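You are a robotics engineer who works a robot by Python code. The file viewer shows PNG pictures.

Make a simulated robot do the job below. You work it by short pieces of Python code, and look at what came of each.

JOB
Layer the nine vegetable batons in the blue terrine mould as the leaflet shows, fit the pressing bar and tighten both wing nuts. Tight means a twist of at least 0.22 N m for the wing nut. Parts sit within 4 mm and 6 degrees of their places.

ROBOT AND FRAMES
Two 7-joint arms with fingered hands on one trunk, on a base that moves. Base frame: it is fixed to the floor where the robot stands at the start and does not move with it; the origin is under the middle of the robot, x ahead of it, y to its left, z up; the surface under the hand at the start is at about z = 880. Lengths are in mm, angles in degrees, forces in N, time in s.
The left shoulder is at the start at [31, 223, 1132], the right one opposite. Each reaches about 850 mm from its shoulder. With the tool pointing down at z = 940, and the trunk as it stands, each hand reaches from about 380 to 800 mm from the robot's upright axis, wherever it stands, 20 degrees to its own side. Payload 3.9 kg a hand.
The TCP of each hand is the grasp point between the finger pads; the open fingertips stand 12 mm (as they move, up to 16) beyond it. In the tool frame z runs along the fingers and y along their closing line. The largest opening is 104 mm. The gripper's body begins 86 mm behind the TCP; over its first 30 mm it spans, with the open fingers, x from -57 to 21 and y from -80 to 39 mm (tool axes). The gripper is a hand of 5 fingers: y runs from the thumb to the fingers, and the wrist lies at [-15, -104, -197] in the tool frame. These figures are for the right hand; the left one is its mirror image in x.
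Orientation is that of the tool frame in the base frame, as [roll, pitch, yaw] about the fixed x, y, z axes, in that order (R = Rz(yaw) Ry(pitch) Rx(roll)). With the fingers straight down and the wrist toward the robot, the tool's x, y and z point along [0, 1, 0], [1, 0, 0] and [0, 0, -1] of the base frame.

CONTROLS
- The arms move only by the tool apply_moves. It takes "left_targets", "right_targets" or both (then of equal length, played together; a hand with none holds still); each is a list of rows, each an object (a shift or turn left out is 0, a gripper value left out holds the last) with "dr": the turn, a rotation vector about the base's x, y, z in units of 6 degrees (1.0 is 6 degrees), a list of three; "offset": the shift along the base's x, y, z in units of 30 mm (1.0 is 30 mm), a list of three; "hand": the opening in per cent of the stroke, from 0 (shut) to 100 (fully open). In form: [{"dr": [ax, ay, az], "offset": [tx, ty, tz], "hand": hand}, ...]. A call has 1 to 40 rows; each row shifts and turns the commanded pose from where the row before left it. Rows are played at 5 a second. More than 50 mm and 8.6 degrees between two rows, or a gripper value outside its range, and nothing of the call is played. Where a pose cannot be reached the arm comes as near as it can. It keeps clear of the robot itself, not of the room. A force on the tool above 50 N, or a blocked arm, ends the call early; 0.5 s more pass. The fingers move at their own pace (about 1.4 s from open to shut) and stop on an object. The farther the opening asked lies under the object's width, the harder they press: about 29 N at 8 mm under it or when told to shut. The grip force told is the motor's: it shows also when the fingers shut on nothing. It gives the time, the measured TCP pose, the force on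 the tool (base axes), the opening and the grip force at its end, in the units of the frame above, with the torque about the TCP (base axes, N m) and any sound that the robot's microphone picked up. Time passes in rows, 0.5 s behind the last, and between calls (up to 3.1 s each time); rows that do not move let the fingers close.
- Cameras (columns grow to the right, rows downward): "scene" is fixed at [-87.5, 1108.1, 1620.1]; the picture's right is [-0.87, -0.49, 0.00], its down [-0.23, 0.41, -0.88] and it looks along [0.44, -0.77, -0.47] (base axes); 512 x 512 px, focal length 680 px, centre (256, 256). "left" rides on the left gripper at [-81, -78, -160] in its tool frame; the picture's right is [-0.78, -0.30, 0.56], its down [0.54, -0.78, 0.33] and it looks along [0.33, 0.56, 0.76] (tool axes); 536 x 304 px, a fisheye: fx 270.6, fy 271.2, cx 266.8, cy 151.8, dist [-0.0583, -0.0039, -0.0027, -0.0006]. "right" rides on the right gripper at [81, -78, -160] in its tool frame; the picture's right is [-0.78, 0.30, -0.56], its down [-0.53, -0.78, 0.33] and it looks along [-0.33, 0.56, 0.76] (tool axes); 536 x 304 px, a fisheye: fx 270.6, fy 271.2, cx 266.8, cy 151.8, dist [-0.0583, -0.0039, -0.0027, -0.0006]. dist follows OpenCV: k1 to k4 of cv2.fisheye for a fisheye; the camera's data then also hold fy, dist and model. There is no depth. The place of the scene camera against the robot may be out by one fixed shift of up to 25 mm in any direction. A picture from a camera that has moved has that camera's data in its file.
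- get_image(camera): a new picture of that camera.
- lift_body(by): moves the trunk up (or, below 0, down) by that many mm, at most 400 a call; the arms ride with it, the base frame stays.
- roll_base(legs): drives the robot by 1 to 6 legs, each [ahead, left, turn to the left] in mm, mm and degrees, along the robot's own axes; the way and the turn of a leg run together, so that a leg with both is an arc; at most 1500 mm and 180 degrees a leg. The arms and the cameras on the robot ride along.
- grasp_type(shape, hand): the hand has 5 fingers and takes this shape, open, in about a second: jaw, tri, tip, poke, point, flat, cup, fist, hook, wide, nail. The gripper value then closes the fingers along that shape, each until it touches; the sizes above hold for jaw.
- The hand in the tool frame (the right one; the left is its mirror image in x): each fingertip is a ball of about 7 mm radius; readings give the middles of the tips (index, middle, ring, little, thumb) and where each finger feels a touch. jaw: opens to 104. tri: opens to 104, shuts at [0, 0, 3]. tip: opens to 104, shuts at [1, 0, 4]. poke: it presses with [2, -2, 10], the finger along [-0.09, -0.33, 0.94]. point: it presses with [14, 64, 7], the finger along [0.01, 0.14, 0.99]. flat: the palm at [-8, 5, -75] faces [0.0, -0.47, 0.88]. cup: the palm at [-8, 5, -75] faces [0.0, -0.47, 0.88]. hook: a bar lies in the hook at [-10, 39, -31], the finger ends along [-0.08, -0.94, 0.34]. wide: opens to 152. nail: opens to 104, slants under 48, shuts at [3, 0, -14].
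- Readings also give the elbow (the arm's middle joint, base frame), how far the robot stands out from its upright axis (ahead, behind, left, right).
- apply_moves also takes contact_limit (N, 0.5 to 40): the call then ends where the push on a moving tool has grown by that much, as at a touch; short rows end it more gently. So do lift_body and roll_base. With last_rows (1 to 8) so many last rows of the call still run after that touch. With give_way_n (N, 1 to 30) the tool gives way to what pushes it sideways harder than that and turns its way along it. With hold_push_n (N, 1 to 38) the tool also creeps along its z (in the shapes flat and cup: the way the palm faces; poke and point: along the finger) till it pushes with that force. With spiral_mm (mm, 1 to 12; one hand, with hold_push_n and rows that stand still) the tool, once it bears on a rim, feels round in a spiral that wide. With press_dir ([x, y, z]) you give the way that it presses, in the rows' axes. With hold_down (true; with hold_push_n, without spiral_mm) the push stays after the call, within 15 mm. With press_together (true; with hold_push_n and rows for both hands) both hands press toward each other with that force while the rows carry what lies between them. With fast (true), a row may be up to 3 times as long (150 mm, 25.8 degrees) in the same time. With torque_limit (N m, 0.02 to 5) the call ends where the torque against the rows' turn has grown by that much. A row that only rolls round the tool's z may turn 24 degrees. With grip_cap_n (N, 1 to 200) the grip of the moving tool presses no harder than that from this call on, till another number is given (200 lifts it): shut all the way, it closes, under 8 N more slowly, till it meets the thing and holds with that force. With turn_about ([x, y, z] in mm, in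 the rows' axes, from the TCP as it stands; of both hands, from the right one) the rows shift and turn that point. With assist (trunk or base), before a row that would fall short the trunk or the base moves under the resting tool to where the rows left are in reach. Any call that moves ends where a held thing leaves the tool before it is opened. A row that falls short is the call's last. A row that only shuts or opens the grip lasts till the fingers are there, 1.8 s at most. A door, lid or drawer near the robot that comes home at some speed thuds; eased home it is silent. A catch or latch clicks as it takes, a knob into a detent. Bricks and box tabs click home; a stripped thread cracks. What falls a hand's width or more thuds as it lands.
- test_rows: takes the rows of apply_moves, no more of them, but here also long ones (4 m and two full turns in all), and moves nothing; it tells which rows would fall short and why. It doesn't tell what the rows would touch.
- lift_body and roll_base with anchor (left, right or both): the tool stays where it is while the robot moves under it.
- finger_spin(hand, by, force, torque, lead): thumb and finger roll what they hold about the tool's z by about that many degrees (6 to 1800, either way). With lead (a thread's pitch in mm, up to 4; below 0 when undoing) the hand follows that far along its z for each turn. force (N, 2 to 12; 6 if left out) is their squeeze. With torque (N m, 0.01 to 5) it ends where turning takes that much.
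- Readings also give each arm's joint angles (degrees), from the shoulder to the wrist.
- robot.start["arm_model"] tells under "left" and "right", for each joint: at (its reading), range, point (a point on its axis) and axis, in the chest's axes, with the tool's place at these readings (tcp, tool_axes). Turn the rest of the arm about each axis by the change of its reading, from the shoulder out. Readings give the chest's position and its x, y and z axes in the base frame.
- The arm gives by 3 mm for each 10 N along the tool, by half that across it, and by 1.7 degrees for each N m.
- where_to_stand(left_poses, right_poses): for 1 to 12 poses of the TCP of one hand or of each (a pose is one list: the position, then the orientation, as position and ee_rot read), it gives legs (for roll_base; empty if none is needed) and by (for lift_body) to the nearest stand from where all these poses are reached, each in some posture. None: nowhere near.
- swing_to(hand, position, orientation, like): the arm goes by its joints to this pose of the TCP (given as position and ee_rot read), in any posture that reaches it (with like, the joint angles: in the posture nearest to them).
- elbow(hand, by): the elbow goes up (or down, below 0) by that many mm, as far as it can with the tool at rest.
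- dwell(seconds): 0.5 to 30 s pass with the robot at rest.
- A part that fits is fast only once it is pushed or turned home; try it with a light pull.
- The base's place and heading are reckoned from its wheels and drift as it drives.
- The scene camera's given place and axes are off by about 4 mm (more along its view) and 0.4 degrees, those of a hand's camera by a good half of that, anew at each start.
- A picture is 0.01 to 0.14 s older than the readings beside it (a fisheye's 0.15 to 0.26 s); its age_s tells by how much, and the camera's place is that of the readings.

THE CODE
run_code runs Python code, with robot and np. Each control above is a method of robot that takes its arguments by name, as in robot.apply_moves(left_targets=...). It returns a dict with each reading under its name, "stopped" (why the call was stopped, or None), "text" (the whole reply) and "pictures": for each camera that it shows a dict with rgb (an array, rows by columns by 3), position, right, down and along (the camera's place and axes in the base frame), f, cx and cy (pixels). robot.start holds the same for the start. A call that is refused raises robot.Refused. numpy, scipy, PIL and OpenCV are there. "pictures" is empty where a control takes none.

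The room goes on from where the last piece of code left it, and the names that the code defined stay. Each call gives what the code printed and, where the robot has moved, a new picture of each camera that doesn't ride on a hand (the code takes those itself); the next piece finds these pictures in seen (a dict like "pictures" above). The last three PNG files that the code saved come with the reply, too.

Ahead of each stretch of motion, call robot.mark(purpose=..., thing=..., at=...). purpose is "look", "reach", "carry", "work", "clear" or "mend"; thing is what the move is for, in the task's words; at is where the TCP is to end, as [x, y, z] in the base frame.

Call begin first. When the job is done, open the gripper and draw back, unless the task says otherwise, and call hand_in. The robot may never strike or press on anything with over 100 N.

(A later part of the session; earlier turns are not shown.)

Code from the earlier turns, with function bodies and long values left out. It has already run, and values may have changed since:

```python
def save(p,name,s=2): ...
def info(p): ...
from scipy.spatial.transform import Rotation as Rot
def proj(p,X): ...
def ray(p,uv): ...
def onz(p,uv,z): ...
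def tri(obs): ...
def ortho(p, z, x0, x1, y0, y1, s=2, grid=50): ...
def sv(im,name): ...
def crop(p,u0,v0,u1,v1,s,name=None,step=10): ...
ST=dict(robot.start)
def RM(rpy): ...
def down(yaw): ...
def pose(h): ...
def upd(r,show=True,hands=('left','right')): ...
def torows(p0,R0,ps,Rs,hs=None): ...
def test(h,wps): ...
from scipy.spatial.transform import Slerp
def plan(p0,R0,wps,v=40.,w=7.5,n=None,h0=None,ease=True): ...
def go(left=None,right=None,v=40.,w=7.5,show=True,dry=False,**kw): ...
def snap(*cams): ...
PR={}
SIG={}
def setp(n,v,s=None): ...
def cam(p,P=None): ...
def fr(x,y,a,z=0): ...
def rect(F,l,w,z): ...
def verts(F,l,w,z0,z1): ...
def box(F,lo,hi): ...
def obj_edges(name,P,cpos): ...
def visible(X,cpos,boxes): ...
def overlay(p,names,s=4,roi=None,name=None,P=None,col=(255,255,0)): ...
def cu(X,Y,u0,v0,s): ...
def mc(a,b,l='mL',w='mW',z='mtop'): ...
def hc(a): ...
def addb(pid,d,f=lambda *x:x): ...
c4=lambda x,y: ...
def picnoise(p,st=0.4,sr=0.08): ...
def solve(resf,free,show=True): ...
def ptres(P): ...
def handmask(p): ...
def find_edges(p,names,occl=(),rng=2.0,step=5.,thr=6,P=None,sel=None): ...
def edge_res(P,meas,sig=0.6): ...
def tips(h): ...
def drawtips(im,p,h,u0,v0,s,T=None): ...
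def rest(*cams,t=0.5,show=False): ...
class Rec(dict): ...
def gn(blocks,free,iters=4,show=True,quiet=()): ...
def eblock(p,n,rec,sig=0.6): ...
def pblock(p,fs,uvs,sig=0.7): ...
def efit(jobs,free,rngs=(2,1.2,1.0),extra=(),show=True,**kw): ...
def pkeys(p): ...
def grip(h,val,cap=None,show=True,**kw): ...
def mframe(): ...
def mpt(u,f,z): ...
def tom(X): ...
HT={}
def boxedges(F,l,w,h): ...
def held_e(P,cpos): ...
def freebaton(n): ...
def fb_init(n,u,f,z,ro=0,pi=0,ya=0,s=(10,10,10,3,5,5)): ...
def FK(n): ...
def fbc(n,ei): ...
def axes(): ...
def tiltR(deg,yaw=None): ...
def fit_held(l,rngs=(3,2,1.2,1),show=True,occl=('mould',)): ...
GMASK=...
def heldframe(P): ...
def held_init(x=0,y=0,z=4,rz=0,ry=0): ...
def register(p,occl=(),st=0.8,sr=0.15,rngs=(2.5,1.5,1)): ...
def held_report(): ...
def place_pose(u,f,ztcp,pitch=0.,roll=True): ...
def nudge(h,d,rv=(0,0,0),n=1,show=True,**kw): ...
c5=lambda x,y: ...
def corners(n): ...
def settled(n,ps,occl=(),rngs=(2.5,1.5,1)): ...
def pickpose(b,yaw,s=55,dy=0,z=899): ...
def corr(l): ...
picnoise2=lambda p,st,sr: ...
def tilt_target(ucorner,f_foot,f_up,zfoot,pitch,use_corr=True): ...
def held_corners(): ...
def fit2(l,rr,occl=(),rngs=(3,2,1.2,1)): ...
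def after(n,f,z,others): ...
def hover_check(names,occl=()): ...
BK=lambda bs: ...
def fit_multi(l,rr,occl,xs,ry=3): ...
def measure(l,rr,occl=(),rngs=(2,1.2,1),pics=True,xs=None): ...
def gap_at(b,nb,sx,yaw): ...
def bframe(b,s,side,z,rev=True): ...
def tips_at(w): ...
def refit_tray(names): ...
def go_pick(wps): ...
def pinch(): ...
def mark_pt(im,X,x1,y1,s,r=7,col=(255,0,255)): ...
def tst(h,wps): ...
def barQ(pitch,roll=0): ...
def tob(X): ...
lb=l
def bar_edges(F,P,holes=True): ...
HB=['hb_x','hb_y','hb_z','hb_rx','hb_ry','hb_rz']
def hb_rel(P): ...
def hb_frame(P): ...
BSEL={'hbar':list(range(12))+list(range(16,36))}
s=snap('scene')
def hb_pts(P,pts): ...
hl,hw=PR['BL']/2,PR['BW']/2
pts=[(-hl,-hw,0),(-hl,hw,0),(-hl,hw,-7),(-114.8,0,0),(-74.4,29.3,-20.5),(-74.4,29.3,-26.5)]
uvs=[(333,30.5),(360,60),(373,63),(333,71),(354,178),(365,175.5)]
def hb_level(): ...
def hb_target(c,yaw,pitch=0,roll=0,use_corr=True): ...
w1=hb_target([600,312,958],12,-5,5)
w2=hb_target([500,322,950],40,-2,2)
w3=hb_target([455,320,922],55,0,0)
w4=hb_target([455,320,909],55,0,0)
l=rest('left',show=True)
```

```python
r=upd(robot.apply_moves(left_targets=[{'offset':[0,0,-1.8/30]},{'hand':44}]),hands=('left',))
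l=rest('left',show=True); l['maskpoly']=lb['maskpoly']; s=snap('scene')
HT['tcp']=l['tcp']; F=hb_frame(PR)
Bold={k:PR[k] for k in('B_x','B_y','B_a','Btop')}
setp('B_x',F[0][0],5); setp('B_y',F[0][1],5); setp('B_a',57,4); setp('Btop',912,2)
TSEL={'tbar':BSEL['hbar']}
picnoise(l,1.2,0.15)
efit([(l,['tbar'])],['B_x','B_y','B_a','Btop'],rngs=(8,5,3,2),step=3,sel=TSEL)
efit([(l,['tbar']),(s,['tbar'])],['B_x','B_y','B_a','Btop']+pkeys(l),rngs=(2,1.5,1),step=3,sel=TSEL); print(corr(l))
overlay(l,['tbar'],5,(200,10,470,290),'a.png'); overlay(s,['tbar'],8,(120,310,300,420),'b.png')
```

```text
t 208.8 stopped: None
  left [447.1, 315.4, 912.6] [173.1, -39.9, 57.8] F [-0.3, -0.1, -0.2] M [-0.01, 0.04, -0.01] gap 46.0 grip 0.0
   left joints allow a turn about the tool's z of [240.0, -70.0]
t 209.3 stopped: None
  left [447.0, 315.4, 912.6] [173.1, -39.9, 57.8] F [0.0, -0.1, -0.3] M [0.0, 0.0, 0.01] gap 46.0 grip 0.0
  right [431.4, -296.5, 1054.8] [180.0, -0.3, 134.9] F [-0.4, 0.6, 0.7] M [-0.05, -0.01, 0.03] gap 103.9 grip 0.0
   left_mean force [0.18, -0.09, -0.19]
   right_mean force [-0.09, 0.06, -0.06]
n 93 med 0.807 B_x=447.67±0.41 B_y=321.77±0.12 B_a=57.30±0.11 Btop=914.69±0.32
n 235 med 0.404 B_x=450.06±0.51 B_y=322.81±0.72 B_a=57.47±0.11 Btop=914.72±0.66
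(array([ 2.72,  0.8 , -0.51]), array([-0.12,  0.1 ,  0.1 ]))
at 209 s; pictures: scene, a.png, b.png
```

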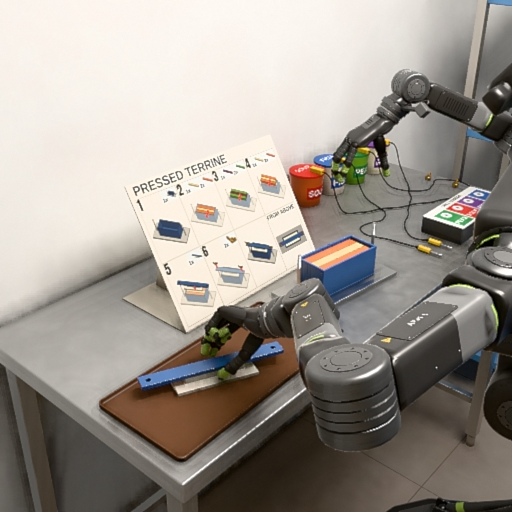

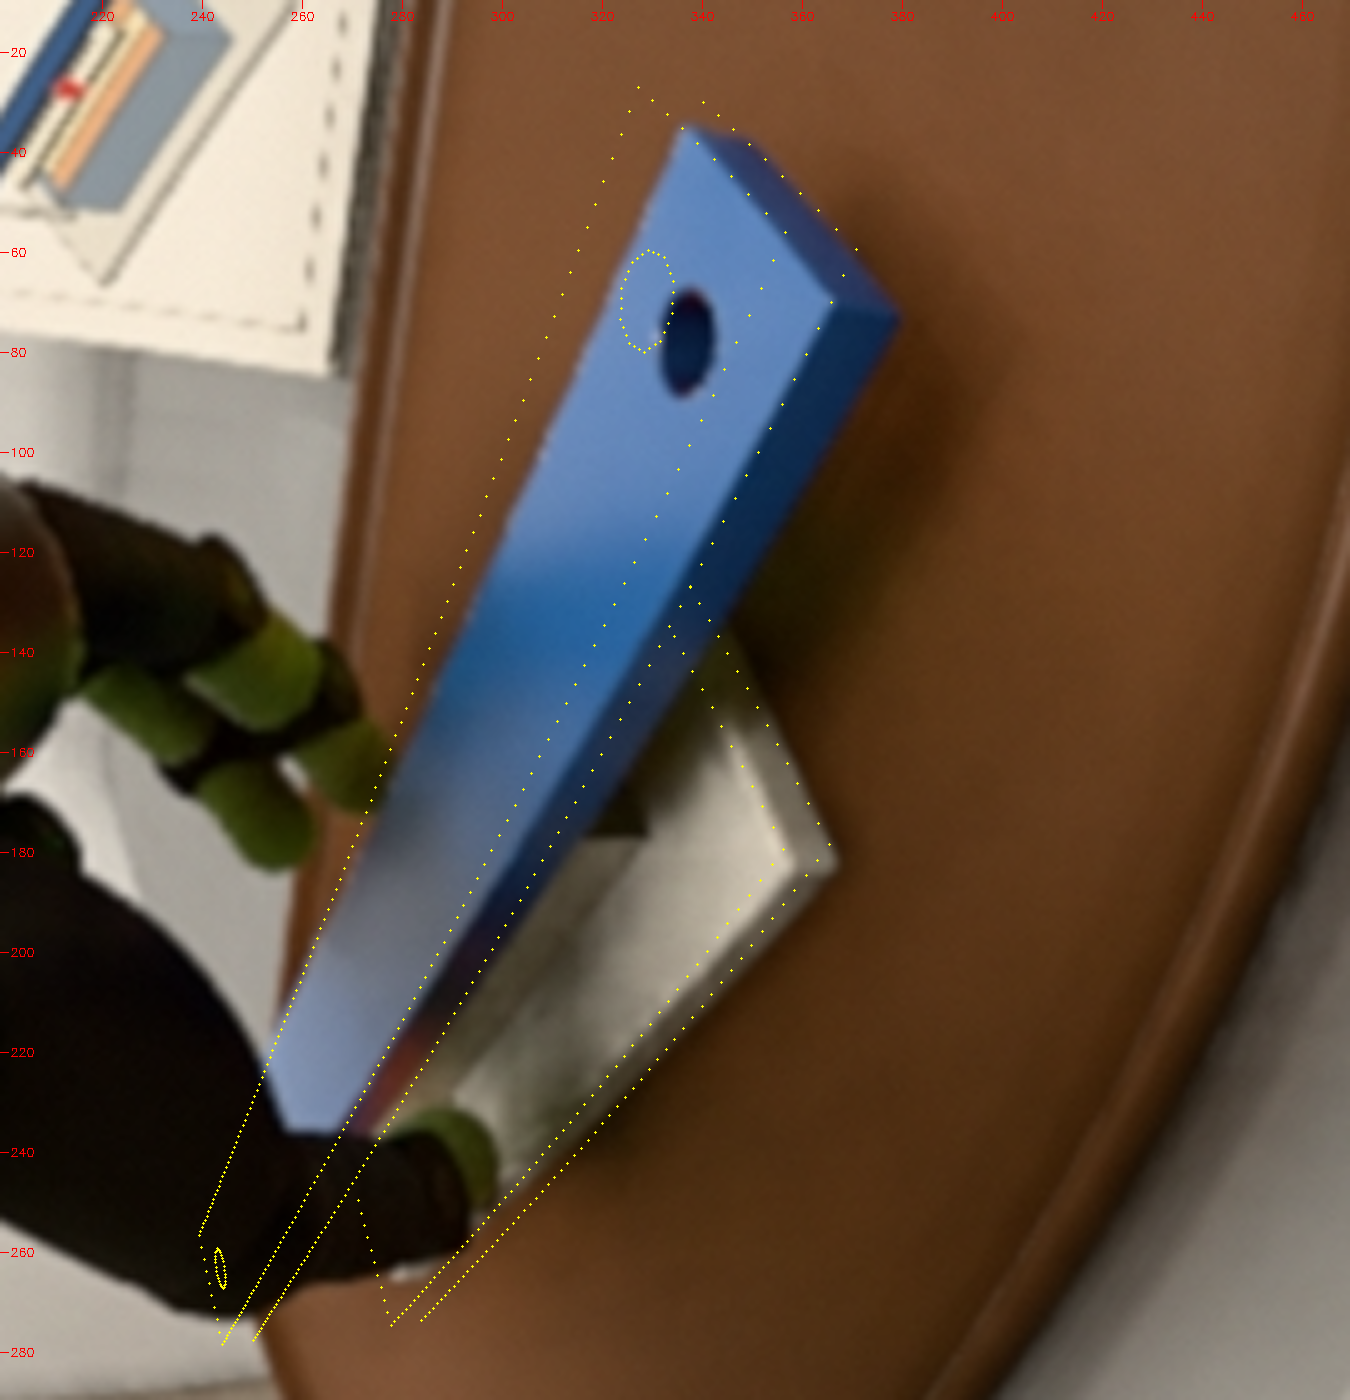

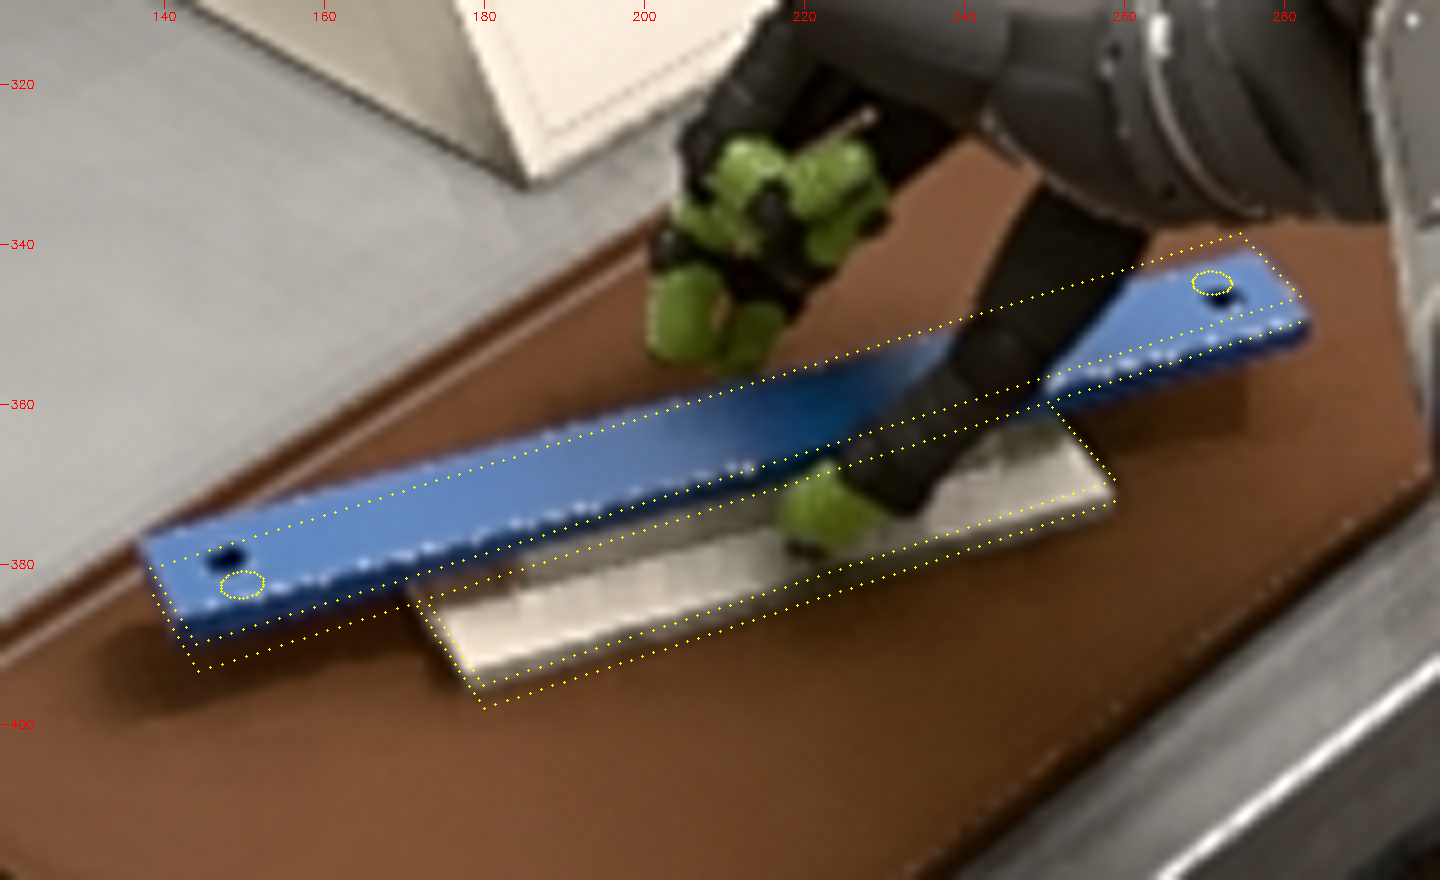

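```python
def tb_pt(P,x): F=fr(P['B_x'],P['B_y'],P['B_a'],P['Btop']); return F[0]+F[1]@np.array(x,float)
picnoise(l,1.2,0.15)
b1=pblock(l,[(lambda P,x=x:tb_pt(P,x)) for x in pts],[(337.5,34),(366.5,70),(380,73),(337,78),(358,183),(367.5,182.5)])
b2=pblock(s,[(lambda P,x=x:tb_pt(P,x)) for x in [(114.8,0,0),(-114.8,0,0)]],[(147.8,379),(271.8,346.6)])
gn([b1,b2],['B_x','B_y','B_a','Btop']+pkeys(l),8)
efit([(l,['tbar']),(s,['tbar'])],['B_x','B_y','B_a','Btop']+pkeys(l),rngs=(2,1.5,1),step=3,sel=TSEL); print(corr(l))
overlay(l,['tbar'],5,(200,10,470,290),'a.png'); overlay(s,['tbar'],8,(120,310,300,420),'b.png')
```

```text
n 16 med 0.174 B_x=453.76±0.88 B_y=319.77±0.99 B_a=52.99±0.35 Btop=912.08±0.88
n 565 med 0.202 B_x=451.43±0.43 B_y=321.69±0.63 B_a=53.46±0.07 Btop=913.88±0.58
(array([-0.03,  0.84,  1.82]), array([0.19, 0.13, 0.14]))
at 209 s; pictures: a.png, b.png
```

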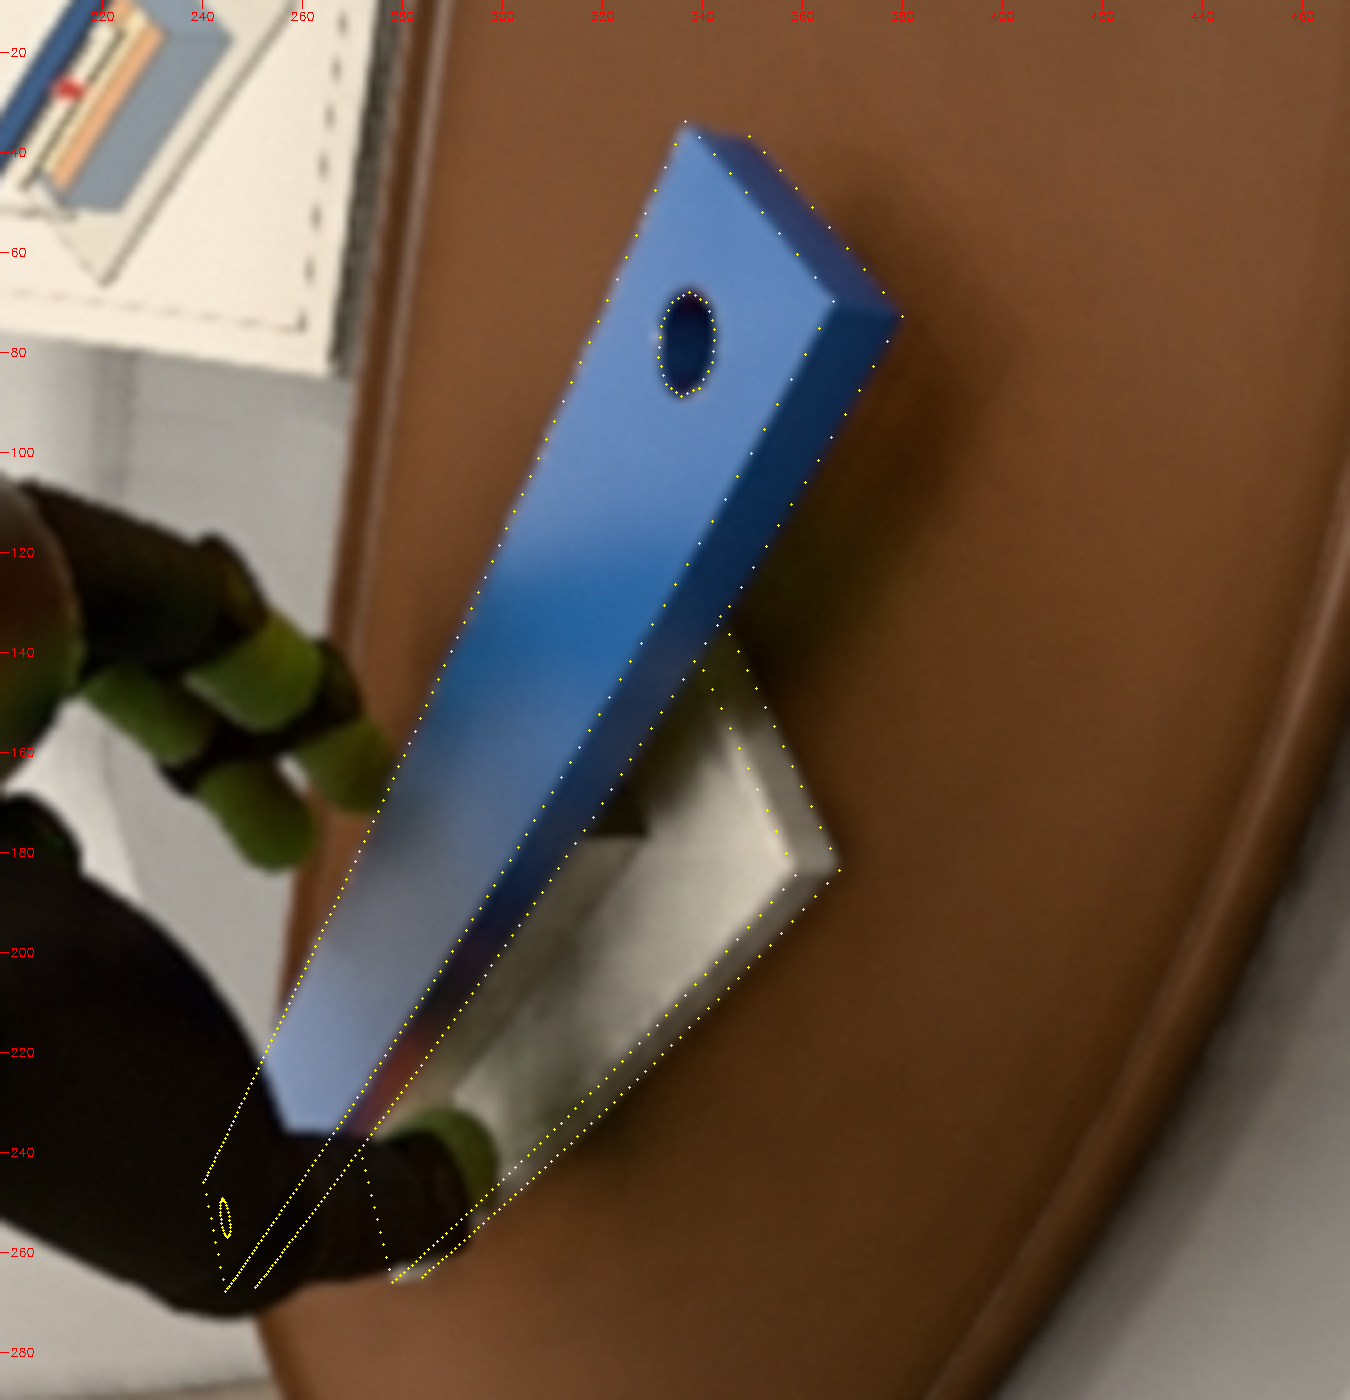

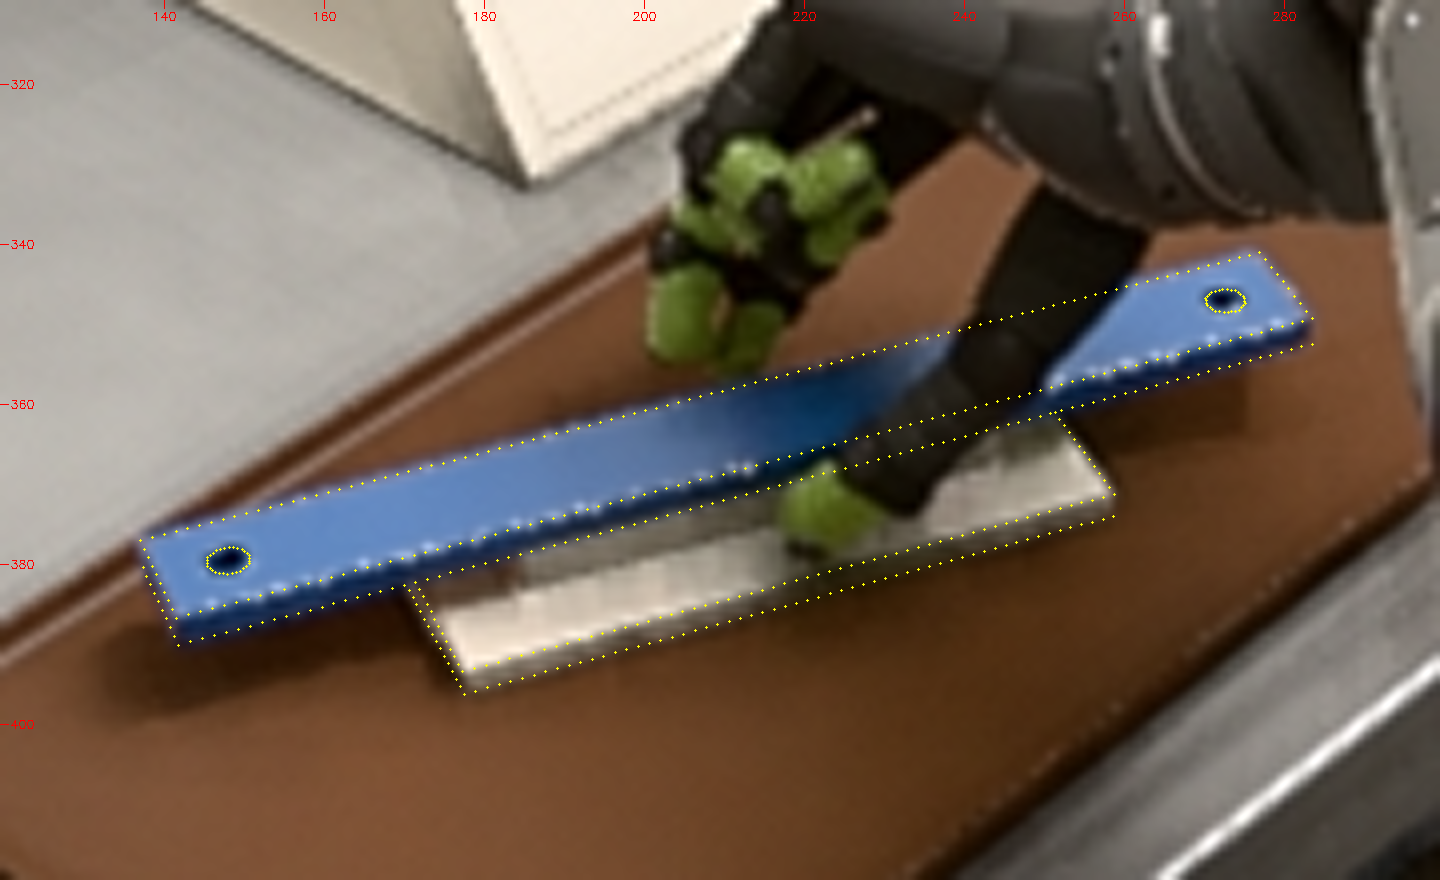

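```python
d,_=corr(l); cB=np.array([PR['B_x'],PR['B_y'],PR['Btop']])-d; yawB=PR['B_a']-0.1
g=cB+[0,0,-0.6]; Qg=down(yawB); p0,Q0=pose('left')
robot.mark(purpose='mend',thing='pressing bar',at=list(g))
mid=Slerp([0,1],Rot.concatenate([Q0,Qg]))(0.5)
r=go(left=[((p0+g)/2+[0,0,2],mid),(g,Qg)],w=7.5)
print(r['left_elbow'],r['left_joint angles'])
l=rest('left',show=True); l['maskpoly']=lb['maskpoly']; picnoise(l,1.5,0.15)
efit([(l,['tbar'])],pkeys(l),rngs=(4,2.5,1.5,1),step=3,sel=TSEL,show=False); print(corr(l))
F=fr(PR['B_x'],PR['B_y'],PR['B_a'],PR['Btop']); print((tips('left')[[0,1,4]]+corr(l)[0]-F[0])@F[1])
sv(drawtips(overlay(l,['tbar'],4,(170,0,536,304)),l,'left',170,0,4,T=tips('left')+corr(l)[0]),'a.png')
```

```text
t 211.2 stopped: None
  left [453.7, 321.1, 911.4] [179.9, -0.2, 53.4] F [-0.5, -0.9, 0.1] M [0.0, -0.01, 0.01] gap 46.0 grip 0.0
   left joints allow a turn about the tool's z of [170.0, -160.0]
[115.6, 537.0, 1142.1] [103.4, 78.5, -105.7, 111.4, 92.4, -46.4, -5.2]
t 211.7 stopped: None
  left [453.6, 321.2, 911.3] [-179.9, -0.2, 53.6] F [-0.2, 0.2, 0.5] M [-0.01, 0.02, -0.02] gap 46.0 grip 0.0
  right [431.6, -296.3, 1054.8] [-179.9, -0.3, 134.9] F [-0.2, 0.2, -0.8] M [0.02, -0.01, 0.03] gap 103.9 grip 0.1
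   left_mean force [0.07, -0.05, 0.42]
   right_mean force [-0.34, 0.41, 0.17]
(array([-1.19,  1.01, -0.53]), array([0.13, 0.11, 0.09]))
[[ -8.41 -28.89  -7.39]
 [  9.89 -30.55  -6.83]
 [  0.84  30.83  -5.75]]
at 212 s; pictures: scene, a.png
```

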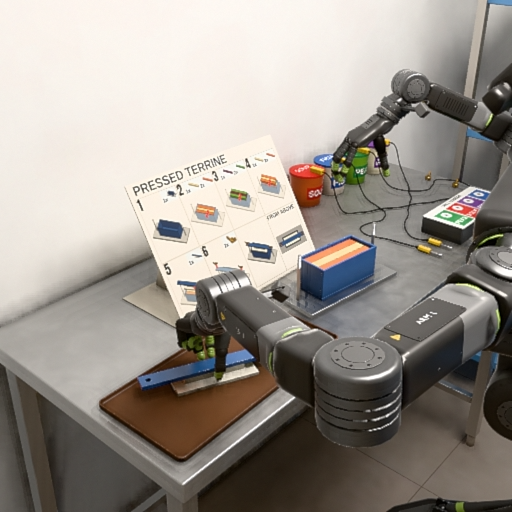

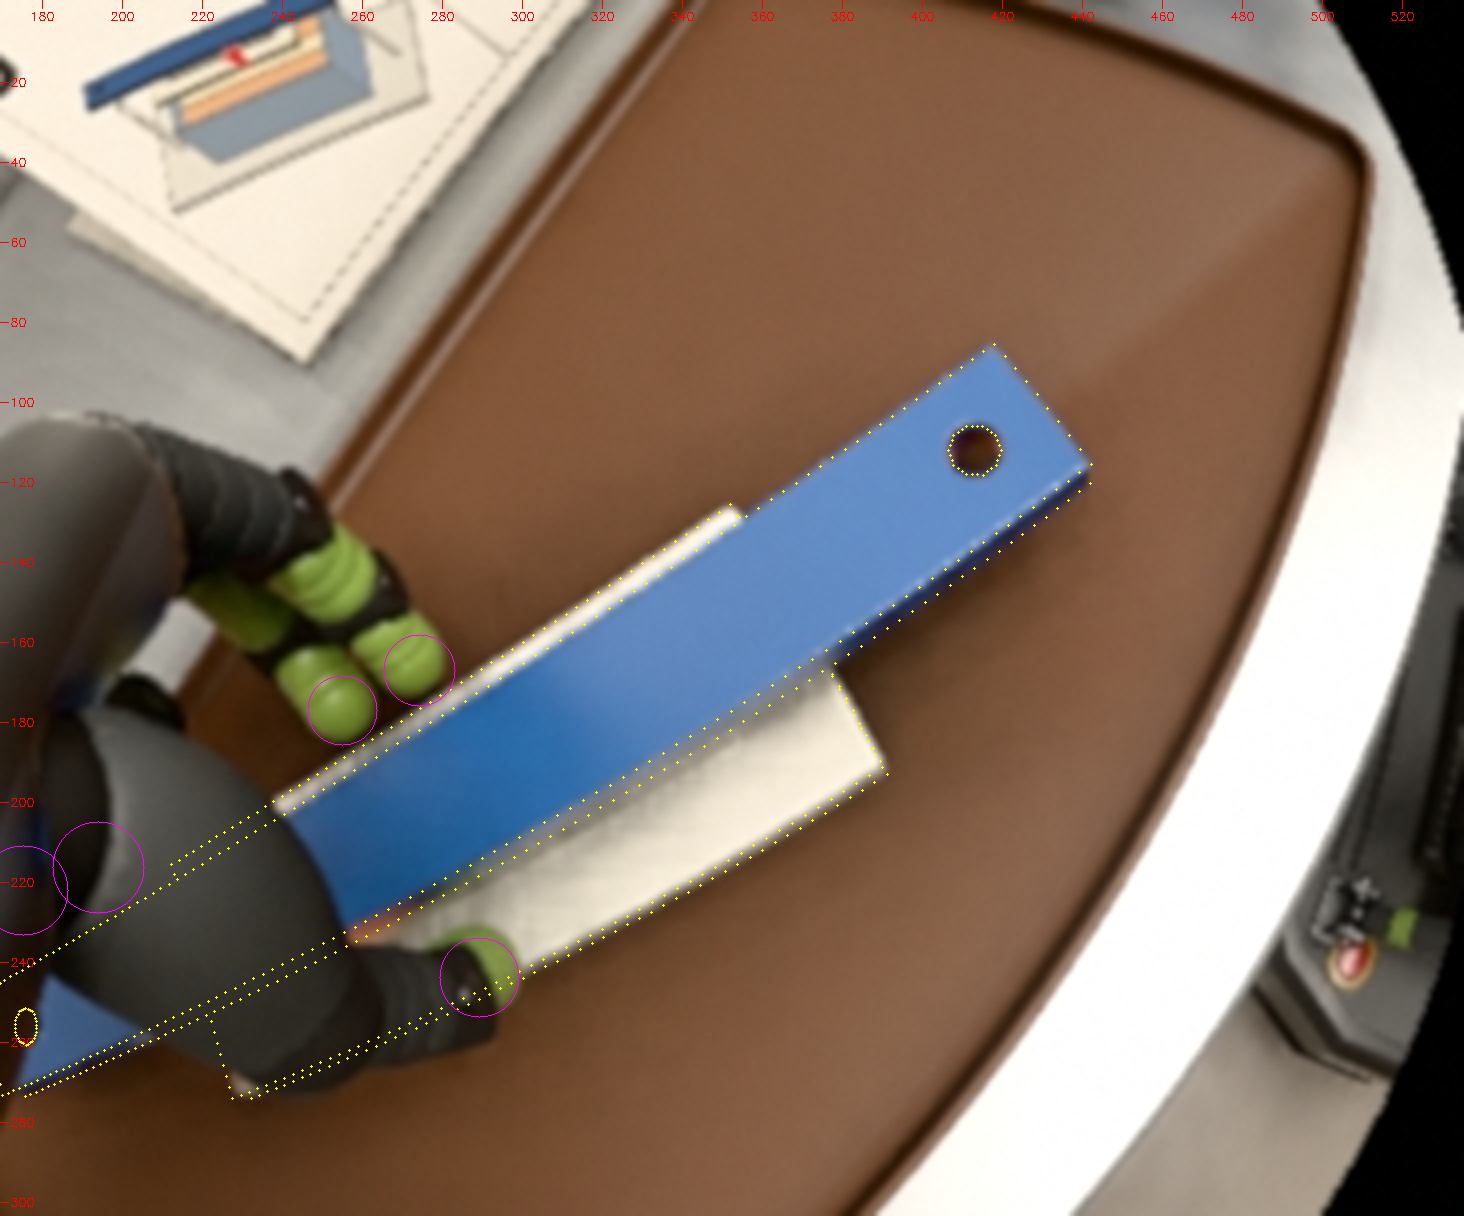

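```python
dB=corr(l)[0]
r=upd(robot.apply_moves(left_targets=[{'offset':[0,0,1.0/30]},{'hand':0}],grip_cap_n=28),hands=('left',))
assert all(r['left_touch'][i] is not None for i in(0,1,4))
p0,Q0=pose('left')
Rrel0=Q0.inv()*Rot.from_euler('z',PR['B_a'],degrees=True); crel0=Q0.inv().apply(np.array([PR['B_x'],PR['B_y'],PR['Btop']])-dB-p0); print(crel0)
for k,s_ in zip(HB,(2,1,1.5,3,3,2)): setp(k,0,s_)
robot.mark(purpose='carry',thing='pressing bar',at=list(mpt(0,0,984)))
r=go(left=[(p0+[0,0,14],Q0),(p0+[0,-4,48],Q0)],v=20)
l=snap('left'); l['maskpoly']=GMASK; HT['tcp']=l['tcp']; HT['read']=l['tcp']
efit([(l,['hbar'])],HB,rngs=(5,3,2,1.2,1),step=3,sel=BSEL); hb_level()
overlay(l,['hbar'],4,(170,0,536,304),'a.png')
```

```text
t 213.5 stopped: None
  left [451.8, 321.6, 911.7] [180.0, -0.3, 53.6] F [0.4, -0.3, -0.1] M [0.03, 0.01, -0.02] gap 19.7 grip 28.0
   left_touch [[-9.2, 12.0, 4.6], [9.1, 12.3, 4.9], None, None, [0.4, -16.2, 3.0]]
   left joints allow a turn about the tool's z of [170.0, -160.0]
[-0.24  1.2  -2.7 ]
t 214.7 stopped: None
  left [453.7, 317.4, 960.9] [-179.9, -0.3, 53.6] F [0.7, -0.4, -2.4] M [-0.01, 0.0, 0.0] gap 19.4 grip 28.2
   left_touch [[-8.6, 11.8, 3.8], [9.0, 12.3, 3.9], None, None, [0.2, -16.1, 3.2]]
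   left joints allow a turn about the tool's z of [170.0, -160.0]
n 103 med 0.172 hb_x=0.70±0.24 hb_y=2.06±0.19 hb_z=1.10±0.36 hb_rx=-7.52±0.78 hb_ry=1.49±0.41 hb_rz=-0.98±0.15
bar centre [453.28 318.26 964.71] pitch(+x end up) -1.42 roll(+y up) -7.44 yaw 52.39
 tips in bar frame
 [[ -9.36 -15.71 -10.54]
 [  9.03 -15.82  -9.8 ]
 [ -1.08  19.92  -3.96]]
at 215 s; pictures: scene, a.png
```

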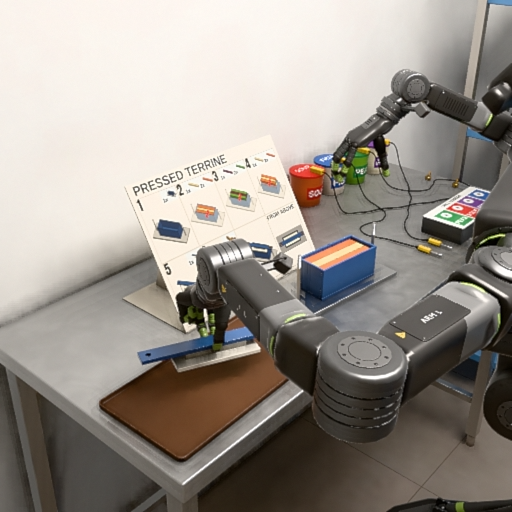

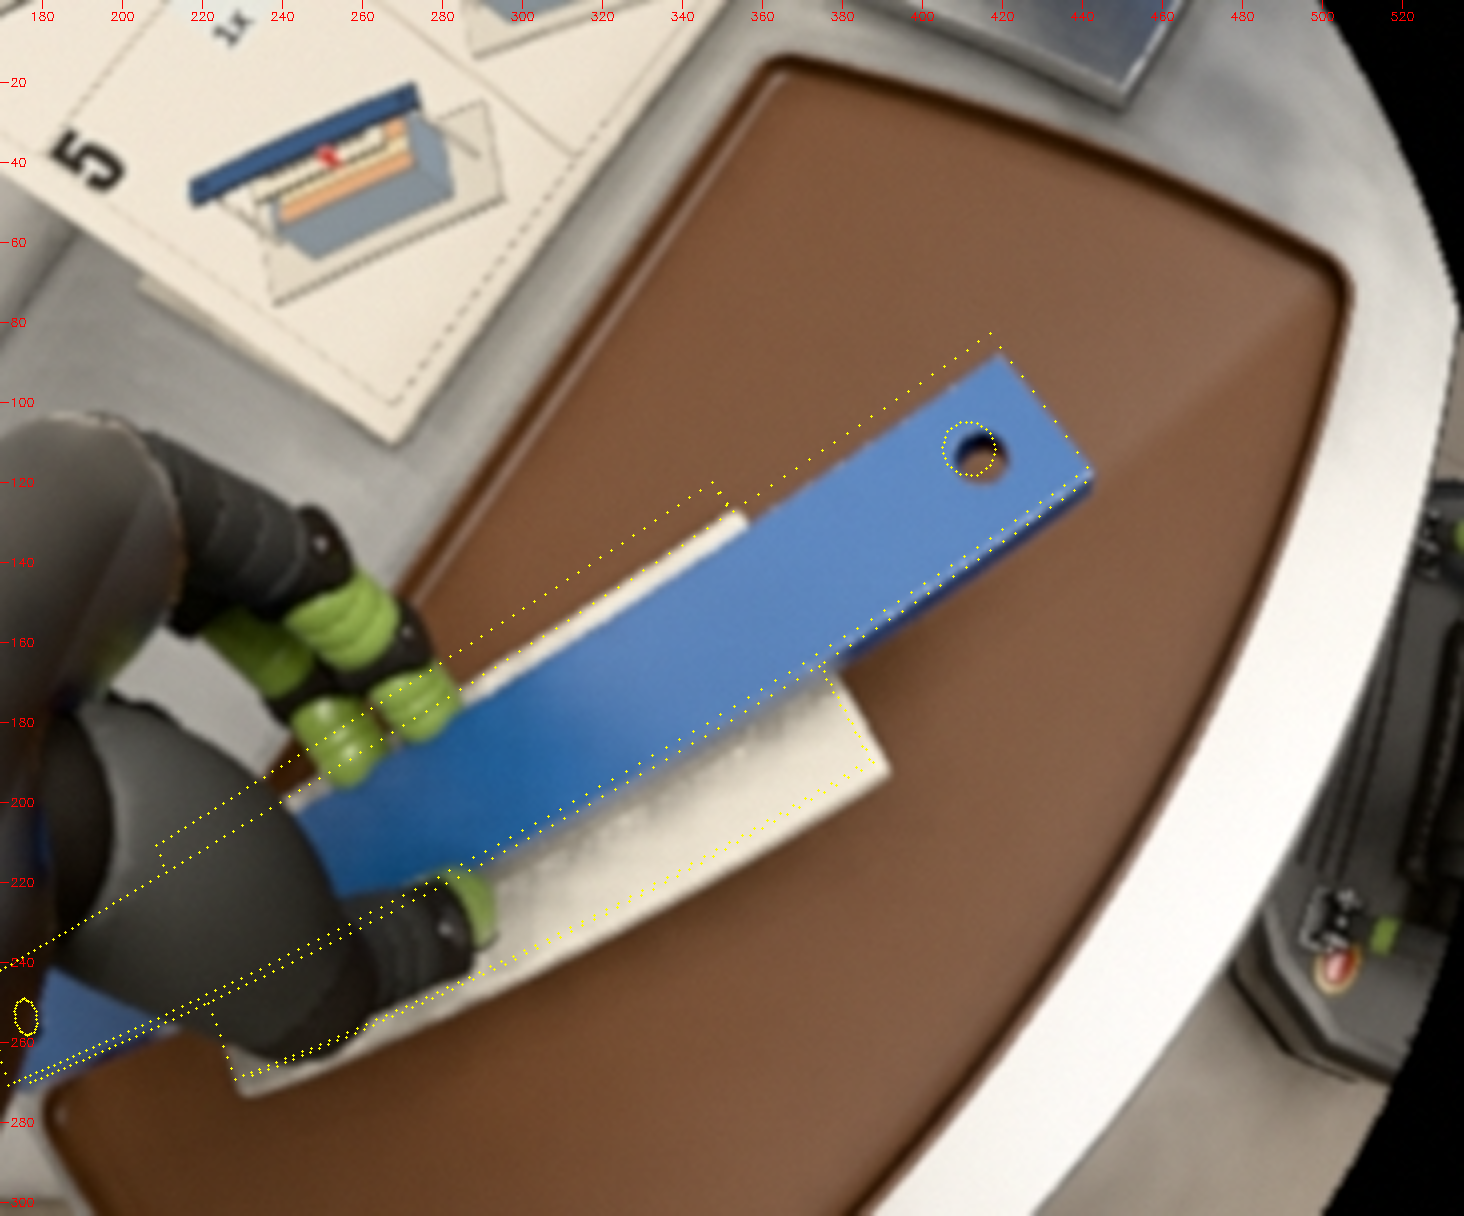

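```python
def hb_manual(l,pts,uvs,sig=(4,3,4,8,8,5)):
    for k,s_ in zip(HB,sig): SIG[k]=(PR[k],s_)
    gn([pblock(l,[(lambda P,x=x:hb_pts(P,[x])[0]) for x in pts],uvs)],HB,8)
for k in HB: PR[k]=0
hb_manual(l,[(-hl,-hw,0),(-hl,hw,0),(-114.8,0,0),(-74.4,29.3,-20.5),(-74.4,-29.3,-20.5),(74.4,29.3,-20.5)],[(419,87.5),(443,117),(414.8,114),(391.5,191),(354,126.5),(230,273)])
efit([(l,['hbar'])],HB,rngs=(1.5,1.2,1),step=3,sel=BSEL); hb_level()
overlay(l,['hbar'],4,(170,0,536,304),'a.png')
```

```text
n 12 med 0.122 hb_x=-1.79±0.43 hb_y=2.31±0.53 hb_z=-3.16±0.69 hb_rx=-0.32±1.00 hb_ry=-0.59±0.67 hb_rz=-0.12±0.33
n 201 med 0.203 hb_x=-1.47±0.19 hb_y=3.06±0.14 hb_z=-2.22±0.30 hb_rx=-0.89±0.22 hb_ry=-0.35±0.29 hb_rz=-0.30±0.12
bar centre [451.19 317.12 961.38] pitch(+x end up) 0.35 roll(+y up) -0.79 yaw 53.16
 tips in bar frame
 [[ -7.65 -17.74  -5.06]
 [ 10.75 -18.    -4.88]
 [  1.17  18.3   -2.91]]
at 215 s; pictures: a.png
```

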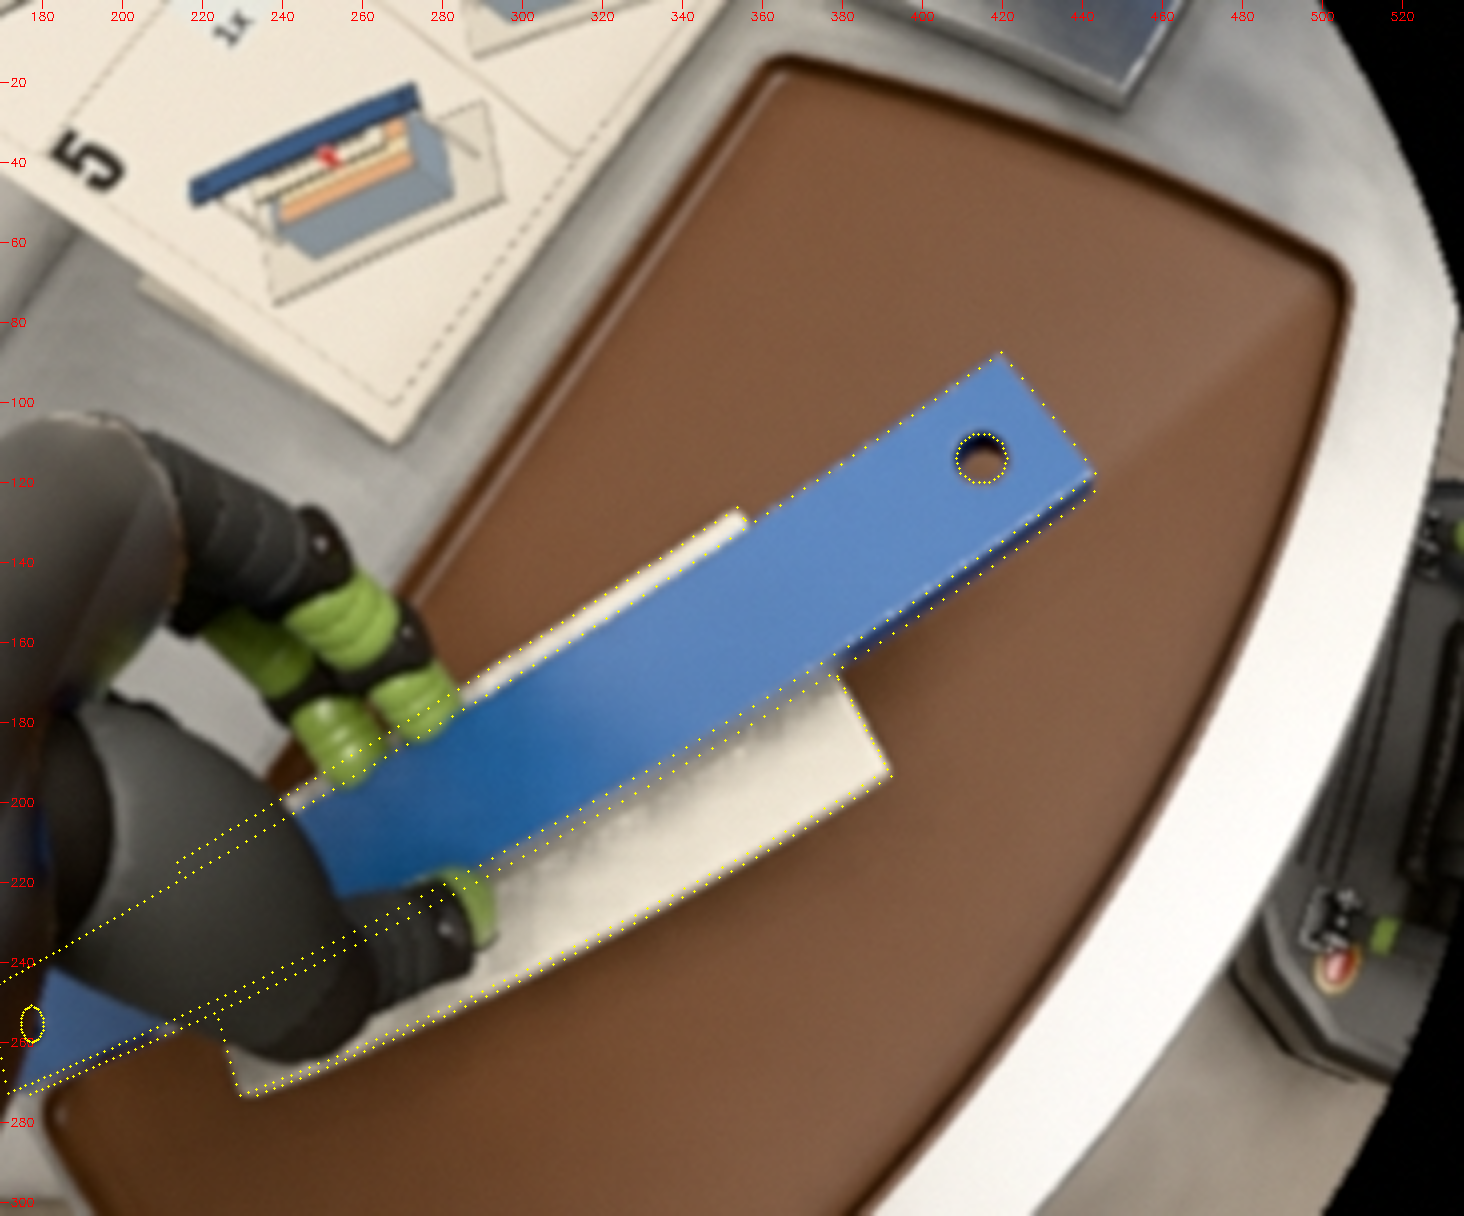

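```python
ma=PR['m_a']
wps=[hb_target([448,270,1020],57),hb_target([436,150,1040],65),hb_target(mpt(25,0,1038),ma,0.5),hb_target(mpt(0,0,1024),ma,1.5),hb_target(mpt(0,0,1014),ma,1.5)]
robot.mark(purpose='carry',thing='pressing bar',at=list(mpt(0,0,985)))
go(left=wps,v=36,dry=True)
r=go(left=wps,v=36)
l,rr=rest('left','right',show=True,t=0.7)
print(r['left_elbow'],r['left_joint angles'])
l['maskpoly']=GMASK; HT['tcp']=l['tcp']; HT['read']=l['tcp']
overlay(l,['hbar','mould'],4,(170,0,536,304),'a.png'); overlay(rr,['hbar','mould'],7,(50,0,230,170),'b.png')
```

```text
14 every row is in reach
left fingertips at the last pose, as now bent (base frame): [[408.0, -90.0, 1008.0], [414.0, -73.0, 1009.0], [400.0, -53.0, 1079.0], [402.0, -41.0, 1084.0], [376.0, -70.0, 1010.0]]
t 218.7 stopped: None
  left [395.7, -76.8, 1012.5] [-179.4, -1.0, 71.2] F [-0.8, -0.5, -1.7] M [-0.03, -0.04, 0.01] gap 18.4 grip 28.1
   left_touch [[-8.6, 13.5, 4.1], [9.6, 13.1, 4.7], None, None, [-0.1, -15.1, 3.3]]
   left joints allow a turn about the tool's z of [200.0, -110.0]
t 219.4 stopped: None
  left [395.7, -76.9, 1012.6] [-179.4, -1.0, 71.2] F [0.0, -1.1, -3.7] M [-0.01, -0.02, 0.01] gap 18.4 grip 28.2
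  right [431.0, -297.3, 1053.1] [180.0, -0.3, 134.9] F [0.2, -0.4, 0.1] M [-0.01, -0.02, 0.01] gap 103.9 grip 0.1
   left_mean force [0.1, -0.18, -3.2]
   left_touch [[-9.2, 12.9, 4.1], [9.7, 12.9, 4.0], None, None, [-0.2, -14.9, 3.4]]
   right_mean force [-0.44, -0.13, -0.48]
[324.0, 264.8, 1265.8] [119.0, 11.0, -98.4, 113.7, 74.0, -74.7, 88.8]
at 219 s; pictures: scene, a.png, b.png
```

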